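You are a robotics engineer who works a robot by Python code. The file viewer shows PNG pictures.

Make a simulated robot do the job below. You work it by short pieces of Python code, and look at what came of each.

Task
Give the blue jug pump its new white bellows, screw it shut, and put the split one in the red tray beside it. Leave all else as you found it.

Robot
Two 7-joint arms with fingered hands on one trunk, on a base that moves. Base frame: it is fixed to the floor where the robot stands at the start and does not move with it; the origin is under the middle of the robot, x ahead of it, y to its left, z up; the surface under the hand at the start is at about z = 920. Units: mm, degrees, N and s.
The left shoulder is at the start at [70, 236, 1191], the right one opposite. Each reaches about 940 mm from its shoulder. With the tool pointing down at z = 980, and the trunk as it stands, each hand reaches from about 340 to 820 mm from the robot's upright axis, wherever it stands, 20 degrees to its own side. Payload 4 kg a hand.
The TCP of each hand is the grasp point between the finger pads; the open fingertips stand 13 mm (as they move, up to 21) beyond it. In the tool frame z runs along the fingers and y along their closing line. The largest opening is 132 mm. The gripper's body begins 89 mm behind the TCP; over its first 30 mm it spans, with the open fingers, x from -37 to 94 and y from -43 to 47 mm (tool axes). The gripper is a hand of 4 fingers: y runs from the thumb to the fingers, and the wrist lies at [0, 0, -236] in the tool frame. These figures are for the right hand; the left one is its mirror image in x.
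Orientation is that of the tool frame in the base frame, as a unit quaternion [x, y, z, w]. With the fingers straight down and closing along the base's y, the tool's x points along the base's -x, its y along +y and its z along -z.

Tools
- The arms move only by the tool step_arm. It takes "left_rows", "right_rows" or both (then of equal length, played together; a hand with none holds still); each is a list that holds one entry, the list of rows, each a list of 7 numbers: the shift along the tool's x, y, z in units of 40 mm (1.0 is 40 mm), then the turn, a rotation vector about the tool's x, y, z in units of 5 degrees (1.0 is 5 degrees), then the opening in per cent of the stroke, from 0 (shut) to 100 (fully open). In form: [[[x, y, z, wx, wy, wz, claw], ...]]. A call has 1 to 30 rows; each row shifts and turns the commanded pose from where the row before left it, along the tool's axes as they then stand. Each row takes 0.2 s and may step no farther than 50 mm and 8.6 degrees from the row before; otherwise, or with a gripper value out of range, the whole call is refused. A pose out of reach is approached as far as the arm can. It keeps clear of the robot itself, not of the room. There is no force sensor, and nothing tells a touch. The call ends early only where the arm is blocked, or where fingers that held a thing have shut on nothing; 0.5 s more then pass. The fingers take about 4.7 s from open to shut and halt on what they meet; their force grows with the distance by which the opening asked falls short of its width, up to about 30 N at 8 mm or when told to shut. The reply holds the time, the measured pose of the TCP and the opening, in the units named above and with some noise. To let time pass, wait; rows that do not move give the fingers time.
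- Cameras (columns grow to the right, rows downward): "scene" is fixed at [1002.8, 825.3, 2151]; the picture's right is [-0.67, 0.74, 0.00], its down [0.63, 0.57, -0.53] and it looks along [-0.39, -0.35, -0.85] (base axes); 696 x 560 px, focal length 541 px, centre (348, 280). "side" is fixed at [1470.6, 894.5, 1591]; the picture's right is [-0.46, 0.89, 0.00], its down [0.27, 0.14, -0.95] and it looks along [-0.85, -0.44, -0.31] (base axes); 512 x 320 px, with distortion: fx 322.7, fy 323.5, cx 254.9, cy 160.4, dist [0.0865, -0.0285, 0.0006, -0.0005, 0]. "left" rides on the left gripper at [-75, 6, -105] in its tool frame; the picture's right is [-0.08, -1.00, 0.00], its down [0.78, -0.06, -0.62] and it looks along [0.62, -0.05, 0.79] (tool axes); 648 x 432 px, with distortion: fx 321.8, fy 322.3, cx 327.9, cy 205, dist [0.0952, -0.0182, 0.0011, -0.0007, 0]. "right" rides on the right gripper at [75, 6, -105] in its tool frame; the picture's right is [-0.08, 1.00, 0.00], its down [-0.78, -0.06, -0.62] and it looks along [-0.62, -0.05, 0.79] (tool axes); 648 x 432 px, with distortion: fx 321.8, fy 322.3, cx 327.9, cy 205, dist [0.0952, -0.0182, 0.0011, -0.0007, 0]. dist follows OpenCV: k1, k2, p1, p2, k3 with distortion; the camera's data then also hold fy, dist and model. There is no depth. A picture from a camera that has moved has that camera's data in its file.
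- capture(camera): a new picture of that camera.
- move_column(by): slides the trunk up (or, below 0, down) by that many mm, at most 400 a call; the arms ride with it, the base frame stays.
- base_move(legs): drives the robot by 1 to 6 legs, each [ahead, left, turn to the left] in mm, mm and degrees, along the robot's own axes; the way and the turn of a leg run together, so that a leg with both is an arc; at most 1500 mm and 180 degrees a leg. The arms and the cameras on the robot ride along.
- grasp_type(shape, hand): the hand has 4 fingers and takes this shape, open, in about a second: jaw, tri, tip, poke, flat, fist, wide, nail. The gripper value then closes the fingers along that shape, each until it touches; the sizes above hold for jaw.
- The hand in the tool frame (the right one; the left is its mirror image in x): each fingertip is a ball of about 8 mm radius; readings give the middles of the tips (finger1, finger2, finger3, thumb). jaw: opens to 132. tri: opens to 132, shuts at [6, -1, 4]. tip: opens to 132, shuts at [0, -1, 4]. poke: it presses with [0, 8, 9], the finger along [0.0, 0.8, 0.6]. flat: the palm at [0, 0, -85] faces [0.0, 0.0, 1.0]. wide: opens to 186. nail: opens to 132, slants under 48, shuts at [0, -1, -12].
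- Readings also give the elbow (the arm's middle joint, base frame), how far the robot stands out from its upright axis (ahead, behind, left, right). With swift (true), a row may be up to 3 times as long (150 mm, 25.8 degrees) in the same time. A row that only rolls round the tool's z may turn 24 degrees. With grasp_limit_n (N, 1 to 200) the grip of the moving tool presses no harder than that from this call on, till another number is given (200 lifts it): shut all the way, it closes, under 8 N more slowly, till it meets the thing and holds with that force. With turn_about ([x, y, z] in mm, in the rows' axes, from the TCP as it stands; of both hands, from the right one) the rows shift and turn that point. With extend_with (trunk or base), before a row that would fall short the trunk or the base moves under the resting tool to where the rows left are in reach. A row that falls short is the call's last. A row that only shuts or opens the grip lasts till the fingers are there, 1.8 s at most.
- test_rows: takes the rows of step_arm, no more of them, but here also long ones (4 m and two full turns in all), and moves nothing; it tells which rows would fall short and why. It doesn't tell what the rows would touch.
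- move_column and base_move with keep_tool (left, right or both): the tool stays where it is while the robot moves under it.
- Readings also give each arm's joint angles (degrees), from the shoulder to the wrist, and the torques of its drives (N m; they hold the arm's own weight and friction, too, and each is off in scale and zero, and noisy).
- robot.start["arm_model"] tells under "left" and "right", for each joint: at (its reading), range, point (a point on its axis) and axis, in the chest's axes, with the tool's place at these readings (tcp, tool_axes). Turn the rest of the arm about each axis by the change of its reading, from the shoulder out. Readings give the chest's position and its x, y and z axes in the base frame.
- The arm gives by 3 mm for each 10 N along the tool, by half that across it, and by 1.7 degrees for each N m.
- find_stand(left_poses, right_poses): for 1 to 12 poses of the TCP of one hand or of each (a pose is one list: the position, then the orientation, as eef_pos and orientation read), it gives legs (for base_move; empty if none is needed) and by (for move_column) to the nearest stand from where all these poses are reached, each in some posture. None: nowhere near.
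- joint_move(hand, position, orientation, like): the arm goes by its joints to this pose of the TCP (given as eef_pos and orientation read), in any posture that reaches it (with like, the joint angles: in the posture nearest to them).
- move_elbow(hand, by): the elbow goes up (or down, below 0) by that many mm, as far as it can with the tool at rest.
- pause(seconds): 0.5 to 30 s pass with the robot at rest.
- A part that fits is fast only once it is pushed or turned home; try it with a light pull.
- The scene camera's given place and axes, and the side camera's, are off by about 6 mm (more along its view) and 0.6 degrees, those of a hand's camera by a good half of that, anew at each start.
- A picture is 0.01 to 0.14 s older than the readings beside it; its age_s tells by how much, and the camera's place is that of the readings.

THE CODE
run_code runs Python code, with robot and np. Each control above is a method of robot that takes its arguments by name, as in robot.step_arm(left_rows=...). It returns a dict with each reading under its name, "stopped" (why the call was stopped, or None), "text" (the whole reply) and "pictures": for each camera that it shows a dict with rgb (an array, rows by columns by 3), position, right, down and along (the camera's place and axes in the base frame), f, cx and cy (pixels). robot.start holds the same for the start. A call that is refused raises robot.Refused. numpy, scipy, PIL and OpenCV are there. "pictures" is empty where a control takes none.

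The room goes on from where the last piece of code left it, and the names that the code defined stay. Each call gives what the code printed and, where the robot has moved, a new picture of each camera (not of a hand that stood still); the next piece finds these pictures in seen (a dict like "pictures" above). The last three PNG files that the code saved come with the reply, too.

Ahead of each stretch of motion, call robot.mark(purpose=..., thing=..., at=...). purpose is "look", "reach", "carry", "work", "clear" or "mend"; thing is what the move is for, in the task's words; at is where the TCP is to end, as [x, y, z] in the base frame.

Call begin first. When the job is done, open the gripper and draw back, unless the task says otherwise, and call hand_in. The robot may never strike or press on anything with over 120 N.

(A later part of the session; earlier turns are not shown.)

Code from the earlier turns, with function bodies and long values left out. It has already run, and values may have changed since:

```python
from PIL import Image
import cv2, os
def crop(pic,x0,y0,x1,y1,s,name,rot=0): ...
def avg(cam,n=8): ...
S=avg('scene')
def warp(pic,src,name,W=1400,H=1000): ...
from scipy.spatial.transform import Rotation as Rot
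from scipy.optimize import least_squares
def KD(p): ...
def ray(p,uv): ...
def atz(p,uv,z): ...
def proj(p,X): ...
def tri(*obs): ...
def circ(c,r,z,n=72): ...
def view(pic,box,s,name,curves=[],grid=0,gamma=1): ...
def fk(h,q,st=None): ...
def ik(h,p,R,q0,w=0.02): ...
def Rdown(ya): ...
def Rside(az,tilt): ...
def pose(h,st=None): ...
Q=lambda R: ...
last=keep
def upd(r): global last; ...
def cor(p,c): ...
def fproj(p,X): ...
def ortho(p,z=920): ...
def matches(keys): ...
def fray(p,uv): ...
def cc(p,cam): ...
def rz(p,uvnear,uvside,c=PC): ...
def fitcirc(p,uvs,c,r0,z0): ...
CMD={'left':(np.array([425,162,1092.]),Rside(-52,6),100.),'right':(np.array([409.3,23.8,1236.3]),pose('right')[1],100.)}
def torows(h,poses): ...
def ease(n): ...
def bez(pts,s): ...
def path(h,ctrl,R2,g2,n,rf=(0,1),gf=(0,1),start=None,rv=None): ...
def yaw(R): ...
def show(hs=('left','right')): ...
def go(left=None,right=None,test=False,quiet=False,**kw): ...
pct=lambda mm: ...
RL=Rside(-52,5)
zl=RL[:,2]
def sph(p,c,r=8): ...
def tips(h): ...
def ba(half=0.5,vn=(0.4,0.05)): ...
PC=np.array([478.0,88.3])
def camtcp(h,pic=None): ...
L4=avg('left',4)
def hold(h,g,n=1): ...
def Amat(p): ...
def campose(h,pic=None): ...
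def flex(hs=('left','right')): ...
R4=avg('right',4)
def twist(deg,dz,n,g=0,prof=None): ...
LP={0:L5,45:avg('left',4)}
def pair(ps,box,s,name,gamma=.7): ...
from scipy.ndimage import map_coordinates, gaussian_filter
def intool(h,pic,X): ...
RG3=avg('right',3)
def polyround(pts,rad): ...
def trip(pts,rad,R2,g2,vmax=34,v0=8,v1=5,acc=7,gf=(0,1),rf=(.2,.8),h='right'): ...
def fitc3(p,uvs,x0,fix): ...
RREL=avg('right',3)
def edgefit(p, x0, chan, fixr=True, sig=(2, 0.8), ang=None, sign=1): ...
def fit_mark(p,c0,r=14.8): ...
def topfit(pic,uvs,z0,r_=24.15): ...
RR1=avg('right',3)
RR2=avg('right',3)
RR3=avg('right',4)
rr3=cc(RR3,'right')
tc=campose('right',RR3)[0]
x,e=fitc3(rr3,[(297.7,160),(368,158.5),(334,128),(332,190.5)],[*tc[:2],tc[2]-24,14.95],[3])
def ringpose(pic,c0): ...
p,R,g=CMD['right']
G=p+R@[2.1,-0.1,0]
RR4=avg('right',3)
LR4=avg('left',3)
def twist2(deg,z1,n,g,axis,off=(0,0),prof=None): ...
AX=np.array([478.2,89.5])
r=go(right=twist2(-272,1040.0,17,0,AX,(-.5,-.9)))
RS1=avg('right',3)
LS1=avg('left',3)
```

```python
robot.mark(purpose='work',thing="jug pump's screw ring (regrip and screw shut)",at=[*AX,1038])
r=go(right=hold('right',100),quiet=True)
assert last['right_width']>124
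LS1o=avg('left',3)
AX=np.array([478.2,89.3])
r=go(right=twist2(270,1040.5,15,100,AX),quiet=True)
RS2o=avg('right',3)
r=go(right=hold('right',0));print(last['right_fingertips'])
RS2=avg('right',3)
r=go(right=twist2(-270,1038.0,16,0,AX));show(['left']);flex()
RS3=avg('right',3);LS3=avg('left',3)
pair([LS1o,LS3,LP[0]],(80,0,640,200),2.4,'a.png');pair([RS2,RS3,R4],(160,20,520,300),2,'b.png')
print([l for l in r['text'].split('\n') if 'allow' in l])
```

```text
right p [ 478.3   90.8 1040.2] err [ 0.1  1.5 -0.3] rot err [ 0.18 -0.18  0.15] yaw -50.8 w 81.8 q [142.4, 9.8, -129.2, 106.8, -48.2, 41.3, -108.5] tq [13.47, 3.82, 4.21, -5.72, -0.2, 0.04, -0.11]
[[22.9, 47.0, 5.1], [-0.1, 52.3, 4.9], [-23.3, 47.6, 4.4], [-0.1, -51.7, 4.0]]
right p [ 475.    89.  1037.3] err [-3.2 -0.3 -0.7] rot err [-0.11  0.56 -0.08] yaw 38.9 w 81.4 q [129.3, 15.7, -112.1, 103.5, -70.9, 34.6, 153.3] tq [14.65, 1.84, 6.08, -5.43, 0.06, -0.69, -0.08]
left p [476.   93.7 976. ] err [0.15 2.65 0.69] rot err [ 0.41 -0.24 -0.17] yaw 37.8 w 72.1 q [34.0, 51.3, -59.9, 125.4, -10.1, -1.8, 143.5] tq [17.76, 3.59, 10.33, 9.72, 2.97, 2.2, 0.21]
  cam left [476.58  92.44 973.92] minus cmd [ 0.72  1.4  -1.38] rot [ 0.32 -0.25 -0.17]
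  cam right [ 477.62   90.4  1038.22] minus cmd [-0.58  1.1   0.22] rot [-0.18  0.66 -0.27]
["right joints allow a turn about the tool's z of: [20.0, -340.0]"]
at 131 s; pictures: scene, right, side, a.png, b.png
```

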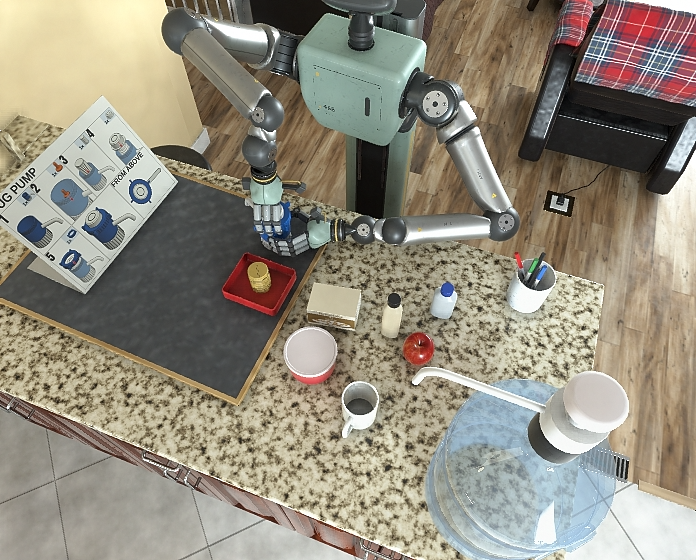

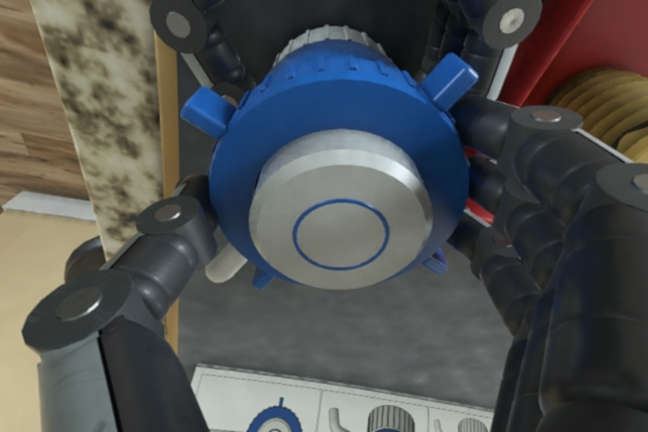

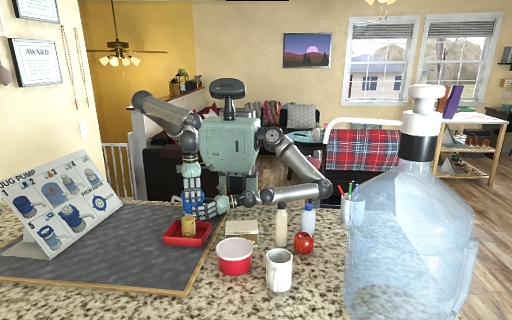

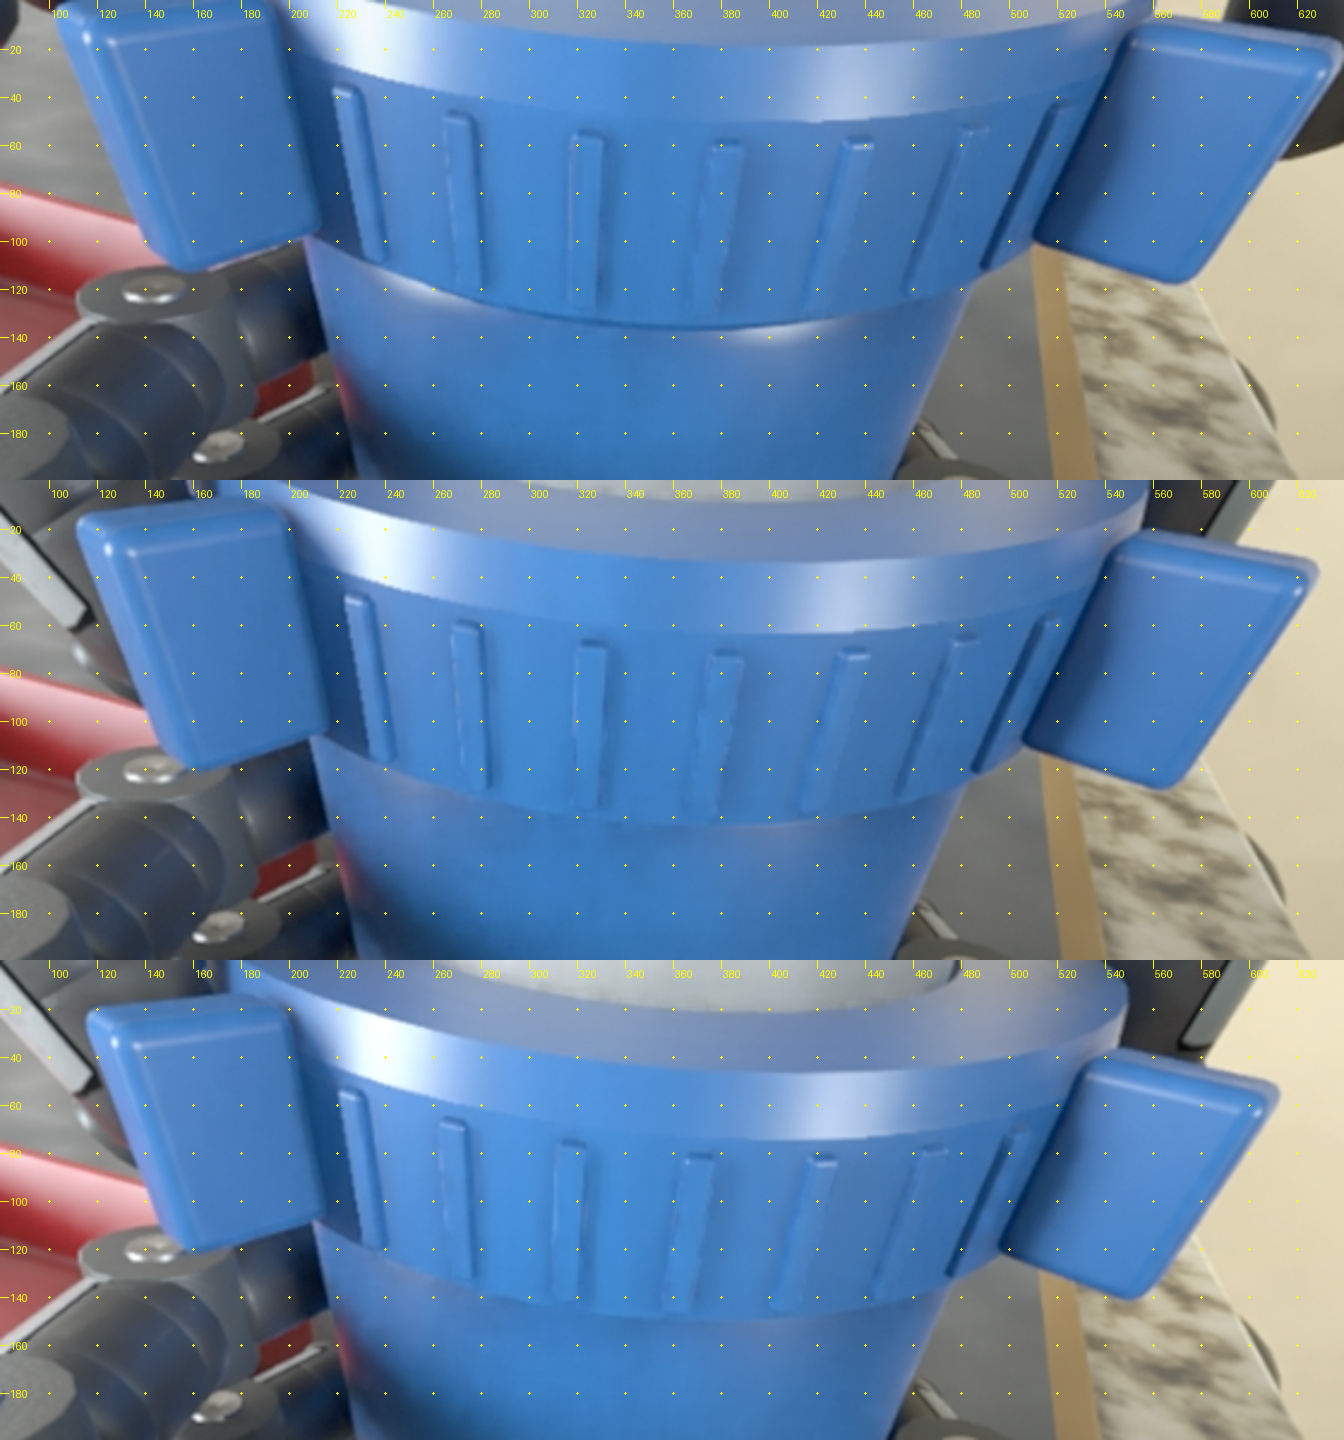

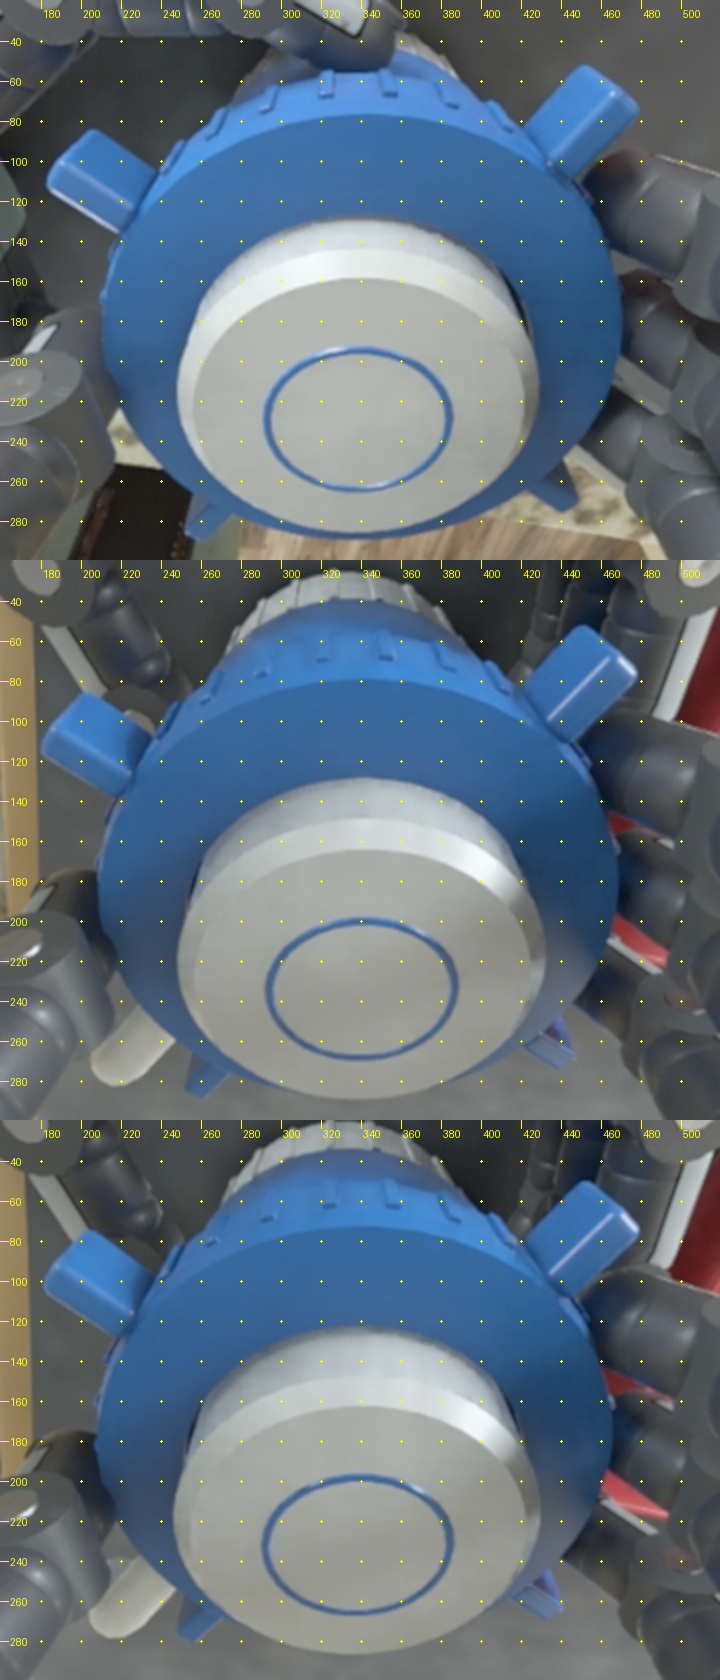

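```python
robot.mark(purpose='work',thing="jug pump's screw ring (regrip and screw tight)",at=[*AX,1036.5])
r=go(right=hold('right',100),quiet=True)
assert last['right_width']>124
AX=np.array([477.6,89.4])
r=go(right=twist2(270,1038.4,15,100,AX),quiet=True)
r=go(right=hold('right',0));print(last['right_fingertips'])
RS4=avg('right',3)
r=go(right=twist2(-165,1037.0,11,0,AX));show(['left']);flex()
RS5=avg('right',3);LS5=avg('left',3)
pair([LS3,LS5,LP[0]],(80,0,640,345),1.6,'a.png');pair([RS4,RS5,R4],(160,20,520,300),2,'b.png')
```

```text
right p [ 477.4   89.3 1037. ] err [-0.2 -0.1 -1.4] rot err [ 0.11  0.04 -0.21] yaw -51.2 w 81.1 q [143.3, 8.9, -130.9, 107.3, -45.6, 41.8, -107.1] tq [12.84, 3.47, 4.5, -6.05, 0.19, 0.08, -0.09]
[[22.6, 48.1, 4.2], [0.3, 53.6, 5.1], [-23.0, 47.3, 5.2], [0.4, -52.9, 4.2]]
right p [ 477.    89.5 1035.5] err [-0.6  0.1 -1.5] rot err [-0.2  -0.1   0.36] yaw 144.4 w 80.2 q [130.1, 15.5, -113.2, 104.4, -69.3, 34.2, 48.9] tq [14.15, 1.77, 6.92, -5.11, 0.75, 0.2, 0.07]
left p [475.  94. 976.] err [-0.85  2.95  0.69] rot err [ 0.3   0.09 -0.26] yaw 37.7 w 72.3 q [34.0, 51.5, -59.9, 125.4, -10.3, -1.4, 144.0] tq [18.73, 3.38, 10.34, 7.26, 2.69, 1.27, 0.09]
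  cam left [476.11  92.89 973.99] minus cmd [ 0.26  1.85 -1.32] rot [ 0.24 -0.1  -0.41]
  cam right [ 478.07   90.37 1035.23] minus cmd [ 0.47  0.97 -1.77] rot [-0.14 -0.08  0.2 ]
at 142 s; pictures: scene, right, left, side, a.png, b.png
```

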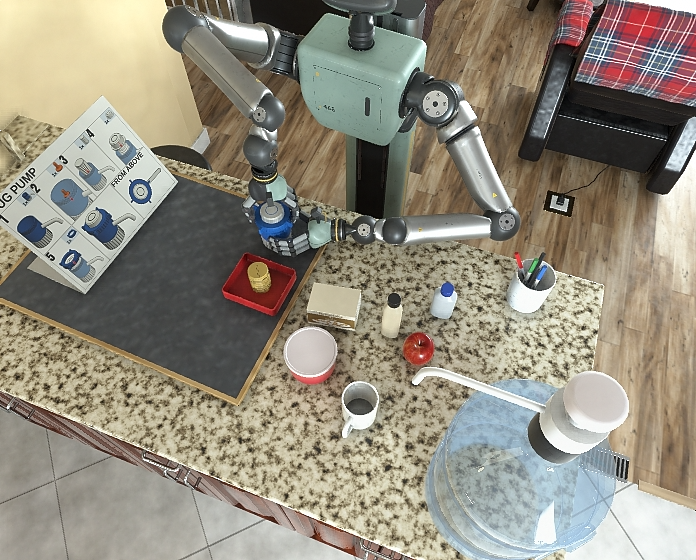

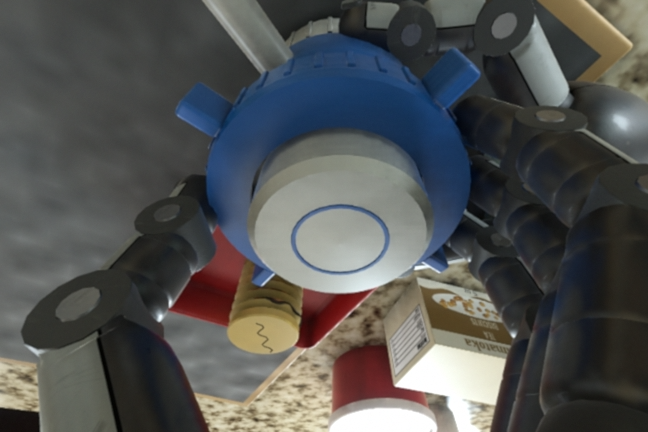

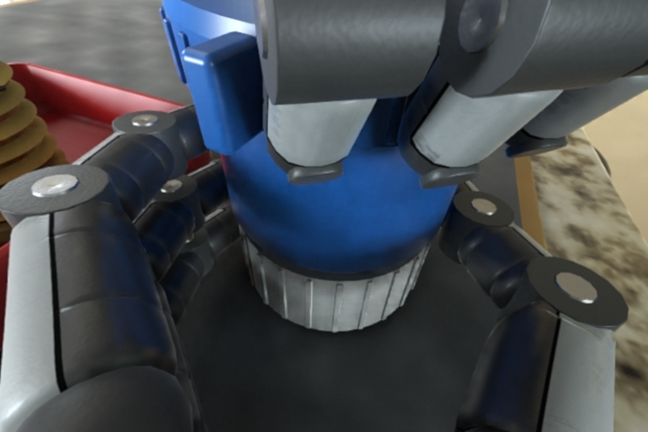

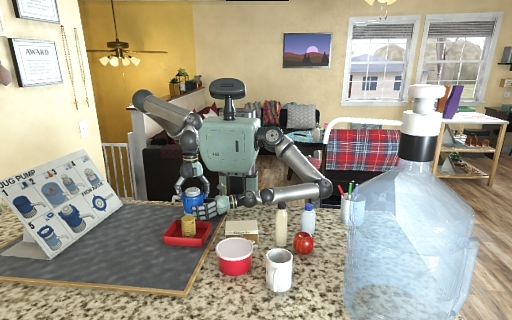

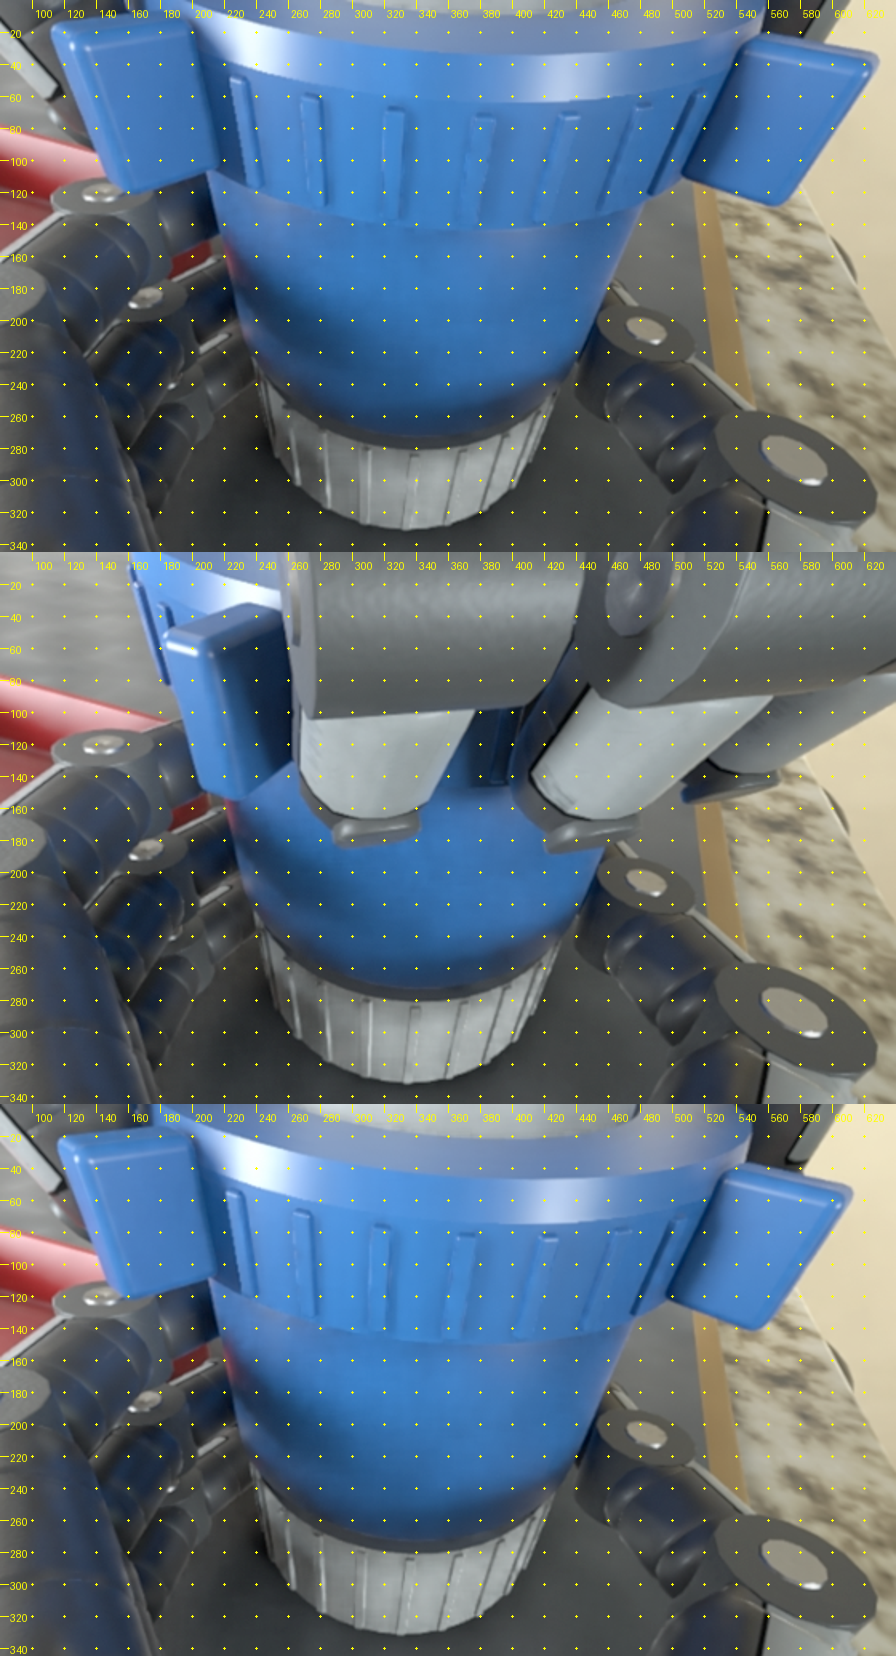

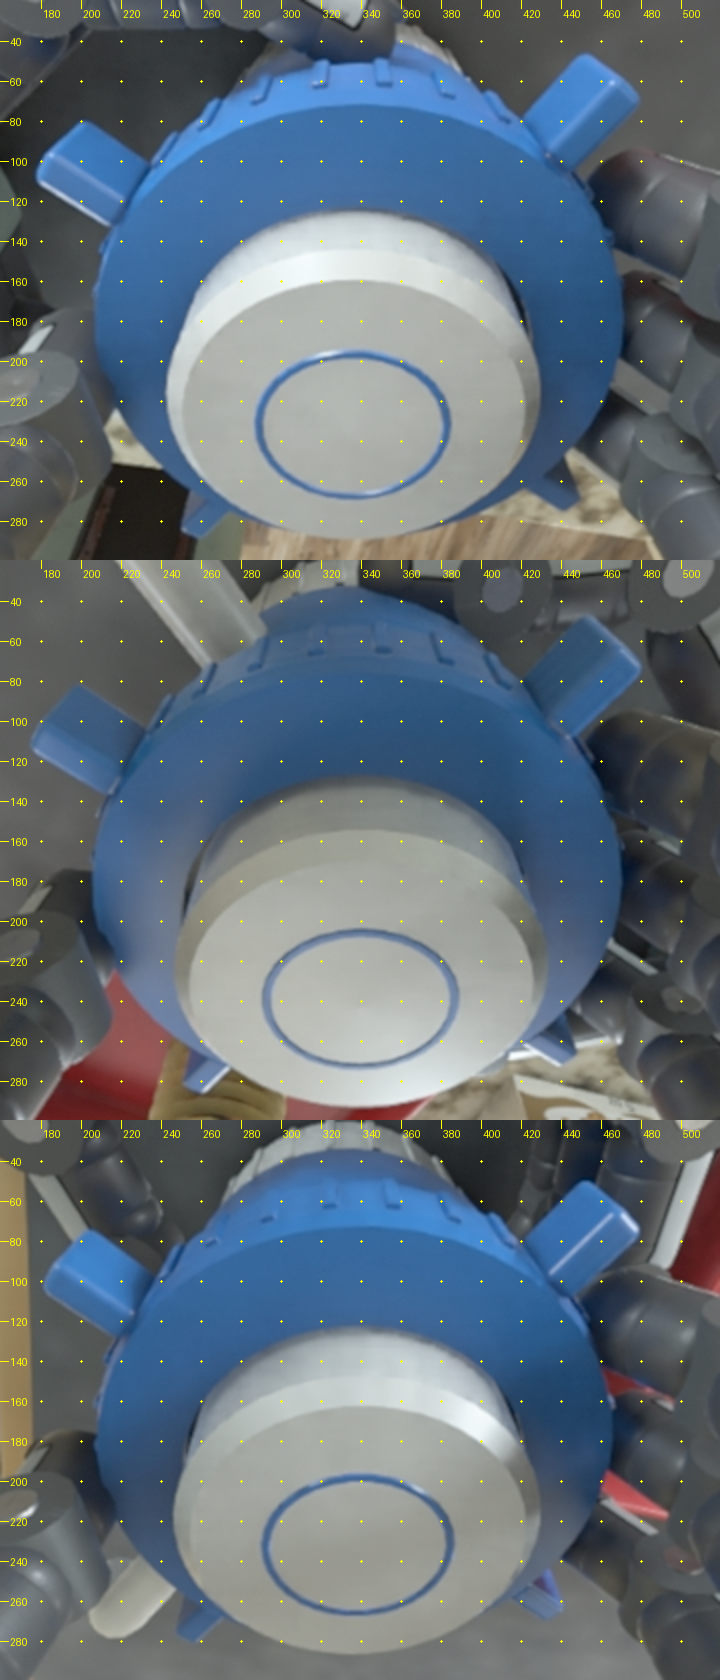

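```python
def shift(a,b,box,M=14):
    x0,y0,x1,y1=box;A=a['rgb'].astype(np.float32).mean(2);B=b['rgb'].astype(np.float32).mean(2)
    A=A-gaussian_filter(A,4);B=B-gaussian_filter(B,4)
    c=cv2.matchTemplate(B[y0-4:y1+4,x0-M:x1+M],A[y0:y1,x0:x1],cv2.TM_CCOEFF_NORMED);i,j=np.unravel_index(c.argmax(),c.shape);return int(j-M),int(i-4),round(float(c.max()),2)
SN=[]
for d in (12,6,6,6):
    r=go(right=twist(-d,-d/120,1),quiet=True)
    a=avg('right',2);b=avg('left',2);SN.append((a,b))
    sr=shift(RS5,a,(280,50,395,76));sl=shift(LS5,b,(290,285,380,318))
    tq=last['right_joint torques'][6]
    print('yaw cmd',round(yaw(CMD['right'][1]),1),'meas',round(yaw(pose('right')[1]),1),'tq',tq,'ring slip',sr,'body slip',sl,last['left_joint torques'])
    if tq>0.5 or abs(sr[0])>7 or abs(sl[0])>5: break
pair([LS5,SN[-1][1],LP[0]],(80,0,640,345),1.6,'a.png');pair([RS5,SN[-1][0]],(160,20,520,300),2,'b.png')
```

```text
yaw cmd 132.0 meas 132.5 tq 0.25 ring slip (-1, 0, 0.51) body slip (-1, 1, 0.77) [19.13, 3.65, 10.65, 7.12, 2.95, 1.23, 0.14]
yaw cmd 126.0 meas 126.6 tq 0.52 ring slip (-2, 0, 0.49) body slip (-1, 0, 0.67) [19.13, 3.77, 10.77, 7.28, 3.12, 1.16, 0.13]
at 143 s; pictures: scene, right, side, a.png, b.png
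```

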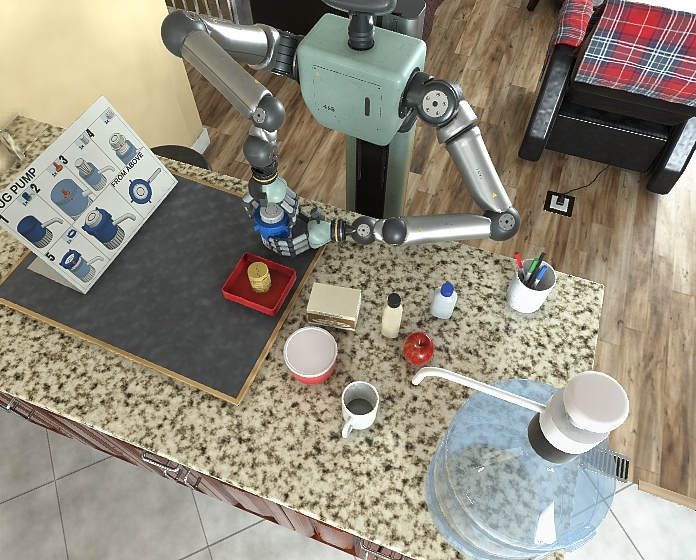

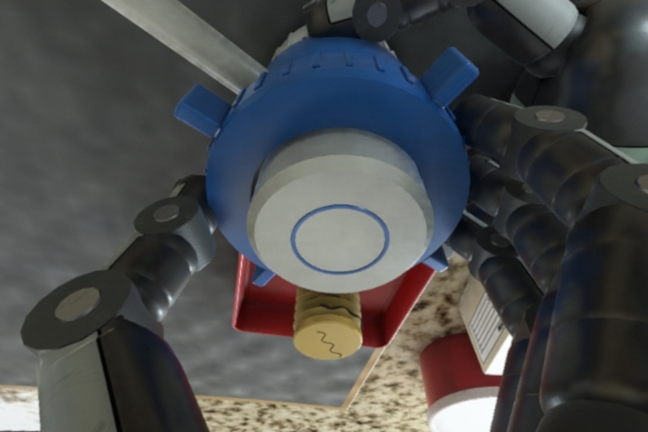

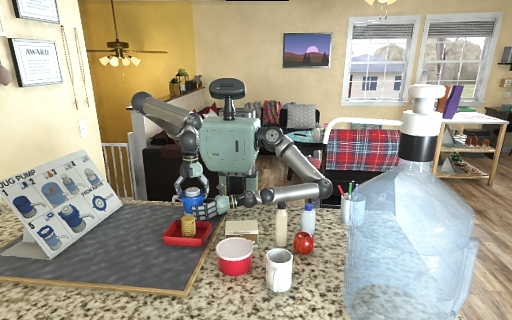

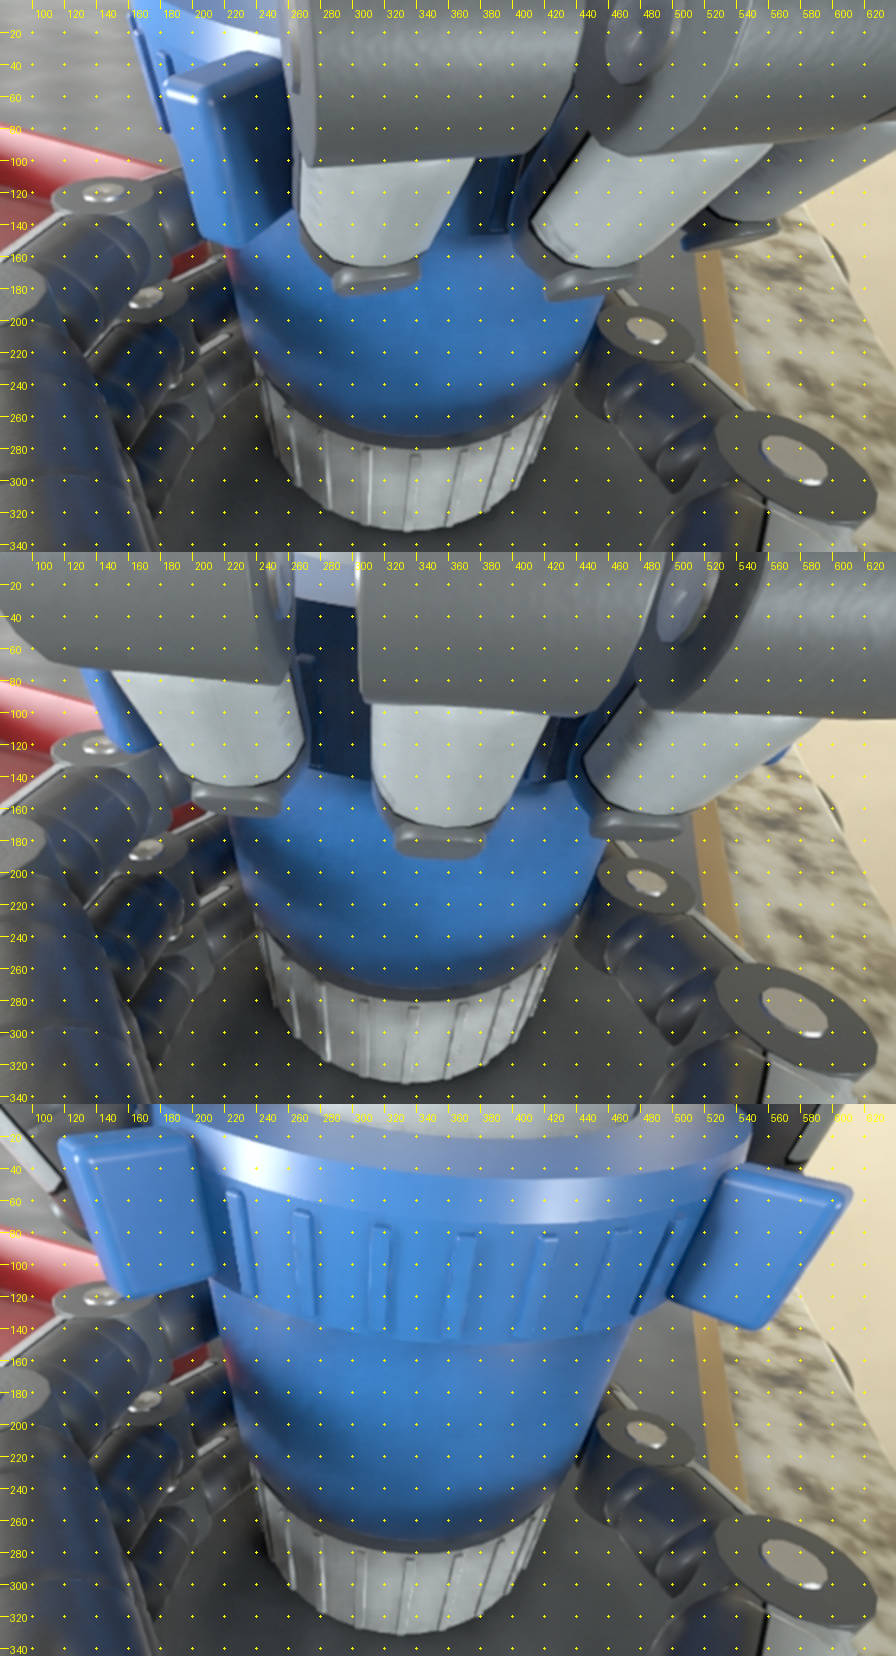

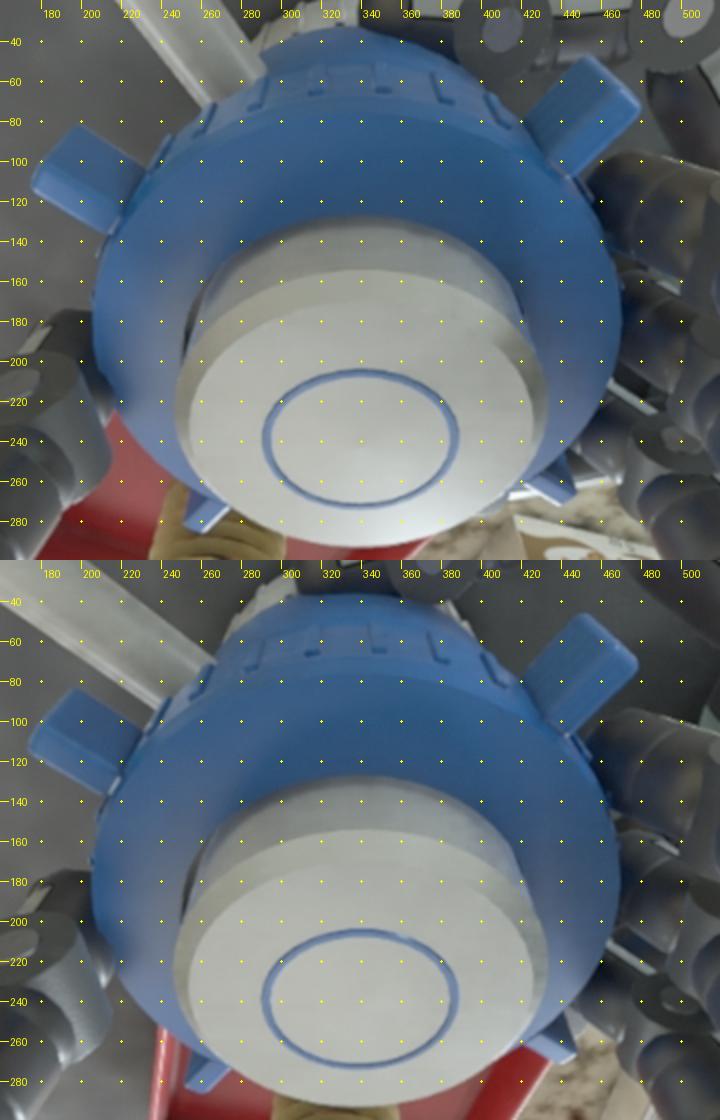

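```python
r=go(right=twist(-4,0,1))
a=avg('right',2);b=avg('left',2);SN.append((a,b))
print('ring slip',shift(SN[-2][0],a,(280,50,395,76)),'body slip',shift(SN[-2][1],b,(290,285,380,318)));show(['left']);flex()
pair([SN[-2][1],SN[-1][1]],(80,0,640,345),2,'a.png');pair([SN[-2][0],SN[-1][0]],(100,0,520,300),2,'b.png')
```

```text
right p [ 476.7   89.5 1034.5] err [-0.9   0.1  -2.35] rot err [-0.3  -0.2   1.61] yaw 123.6 w 80.2 q [129.2, 15.6, -112.0, 104.1, -70.8, 33.7, 69.1] tq [14.8, 2.39, 7.25, -5.81, 0.44, 0.21, 0.91]
ring slip (-1, -1, 0.68) body slip (-2, 1, 0.6)
left p [474.5  93.3 977.3] err [-1.35  2.25  1.99] rot err [ 0.29  0.03 -1.75] yaw 36.2 w 72.4 q [34.7, 51.5, -59.9, 124.7, -11.2, 0.2, 144.4] tq [19.35, 3.66, 11.23, 6.96, 3.53, 0.64, 0.15]
  cam left [474.75  93.51 974.46] minus cmd [-1.1   2.46 -0.84] rot [ 0.19  0.   -1.68]
  cam right [ 476.49   91.16 1035.66] minus cmd [-1.11  1.76 -1.19] rot [-0.24 -0.18  1.5 ]
at 144 s; pictures: scene, right, side, a.png, b.png
```

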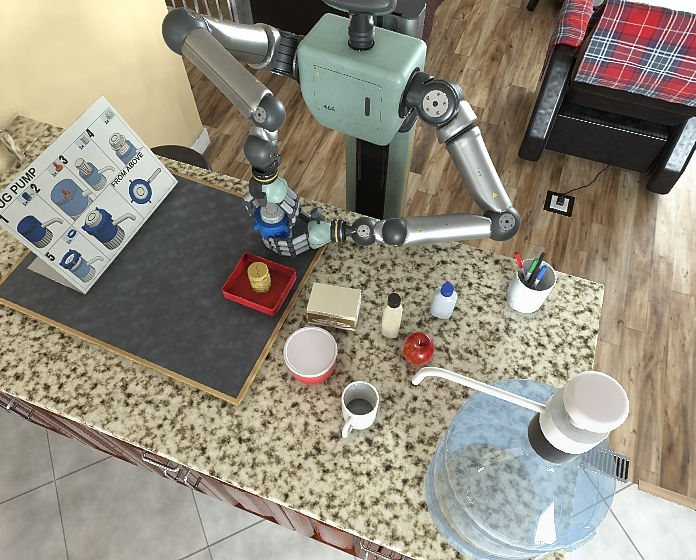

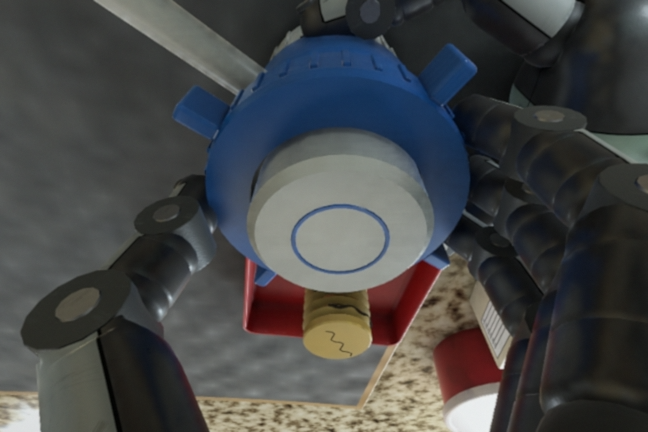

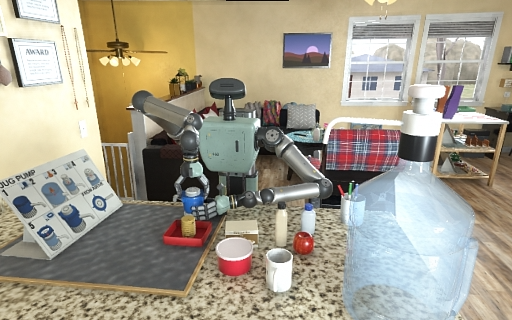

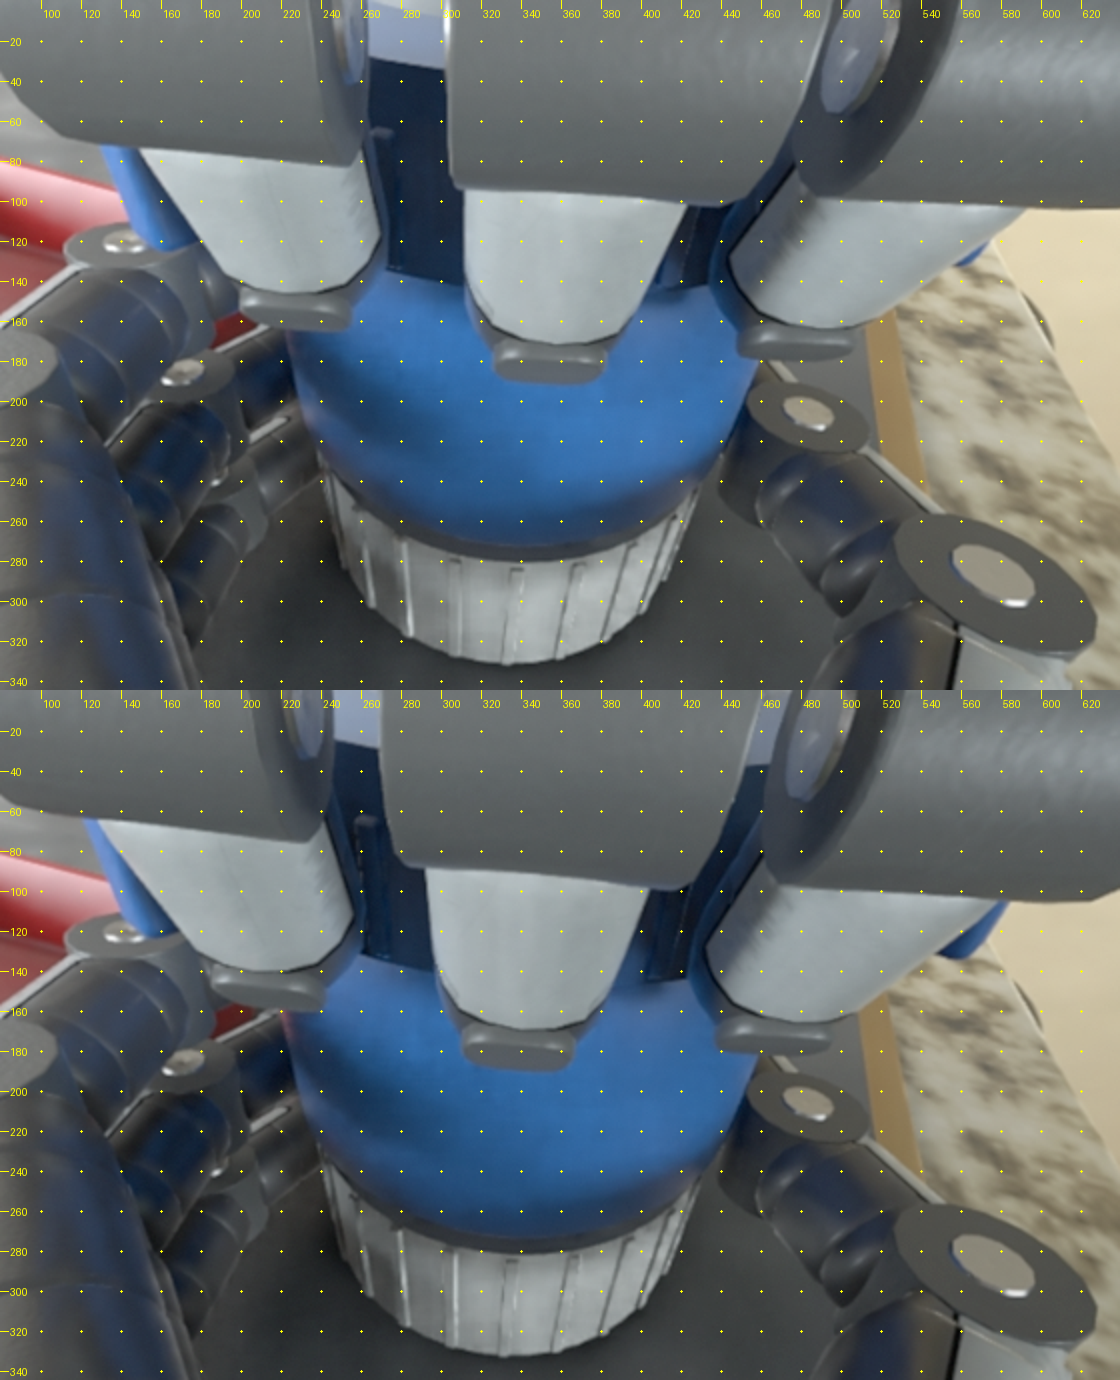

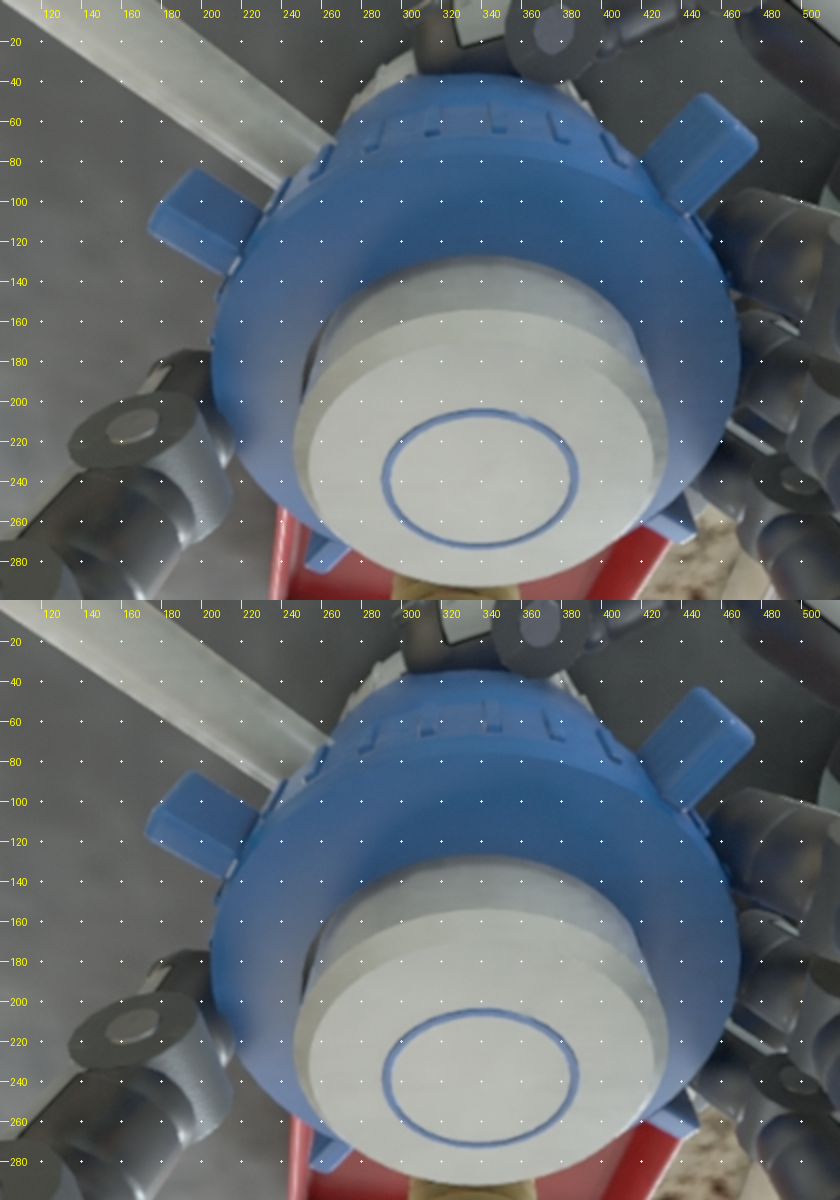

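```python
robot.mark(purpose='clear',thing="blue jug pump",at=[450,10,1180])
r=go(right=hold('right',pct(108)))
LF0=avg('left',3)
r=go(left=hold('left',pct(112)))
assert last['left_width']>104 and last['right_width']>102
LF1=avg('left',3);RF1=avg('right',3)
pl=CMD['left'][0];pr=CMD['right'][0]
lp=path('left',[pl-zl*95,pl-zl*105,[415,168,1070]],RL,100,11,gf=(.2,.8))
rp=path('right',[pr+[0,0,90],pr+[0,0,125],[450,10,1180]],CMD['right'][1],100,11,gf=(.2,.8))
r=go(lp,rp)
LF=avg('left',4);RF=avg('right',4);SF=avg('scene',8);SdF=avg('side',8)
pair([L4,LF1],(80,0,640,345),2,'a.png')
im1=view(S,(130,170,460,400),2.6,None);im2=view(SF,(130,170,460,400),2.6,None);W=Image.new('RGB',(im1.width,im1.height*2));W.paste(im1,(0,0));W.paste(im2,(0,im1.height));W.save('b.png')
lf=cc(LF,'left');view(lf,(230,60,440,280),5,'c.png',curves=[circ(PC,45.3,1040.7),circ(PC,14.95,1058.3),circ(PC,41,932.5)])
```

```text
right p [ 477.    89.9 1034.7] err [-0.6   0.5  -2.15] rot err [ 0.17 -0.19  0.05] yaw 122.0 w 107.9 q [129.0, 16.1, -111.6, 104.3, -70.8, 33.4, 70.8] tq [14.48, 2.2, 6.29, -4.56, 0.01, 0.02, -0.06]
left p [475.3  93.4 976.5] err [-0.55  2.35  1.19] rot err [-0.02 -0.03 -0.15] yaw 37.8 w 111.7 q [33.9, 51.3, -59.9, 125.5, -10.0, -1.8, 144.1] tq [16.69, 4.81, 9.57, 6.66, 2.04, 0.86, -0.05]
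left p [ 414.1  169.5 1069.7] err [-0.9  1.5 -0.3] rot err [-0.05  0.07  0.11] yaw 38.1 w 130.2 q [34.5, 74.4, -49.5, 139.7, -8.2, 5.5, 160.4] tq [12.54, 8.09, 9.4, 3.69, 2.36, 0.43, -0.07]
right p [ 447.2   11.1 1178.7] err [-2.8  1.1 -1.3] rot err [ 0.17 -0.19  0.05] yaw 122.0 w 130.2 q [154.3, 22.8, -119.2, 107.9, -72.7, 54.7, 62.0] tq [10.19, -0.61, 4.41, -6.64, 0.0, 0.03, -0.06]
at 151 s; pictures: scene, right, left, side, a.png, b.png, c.png
```

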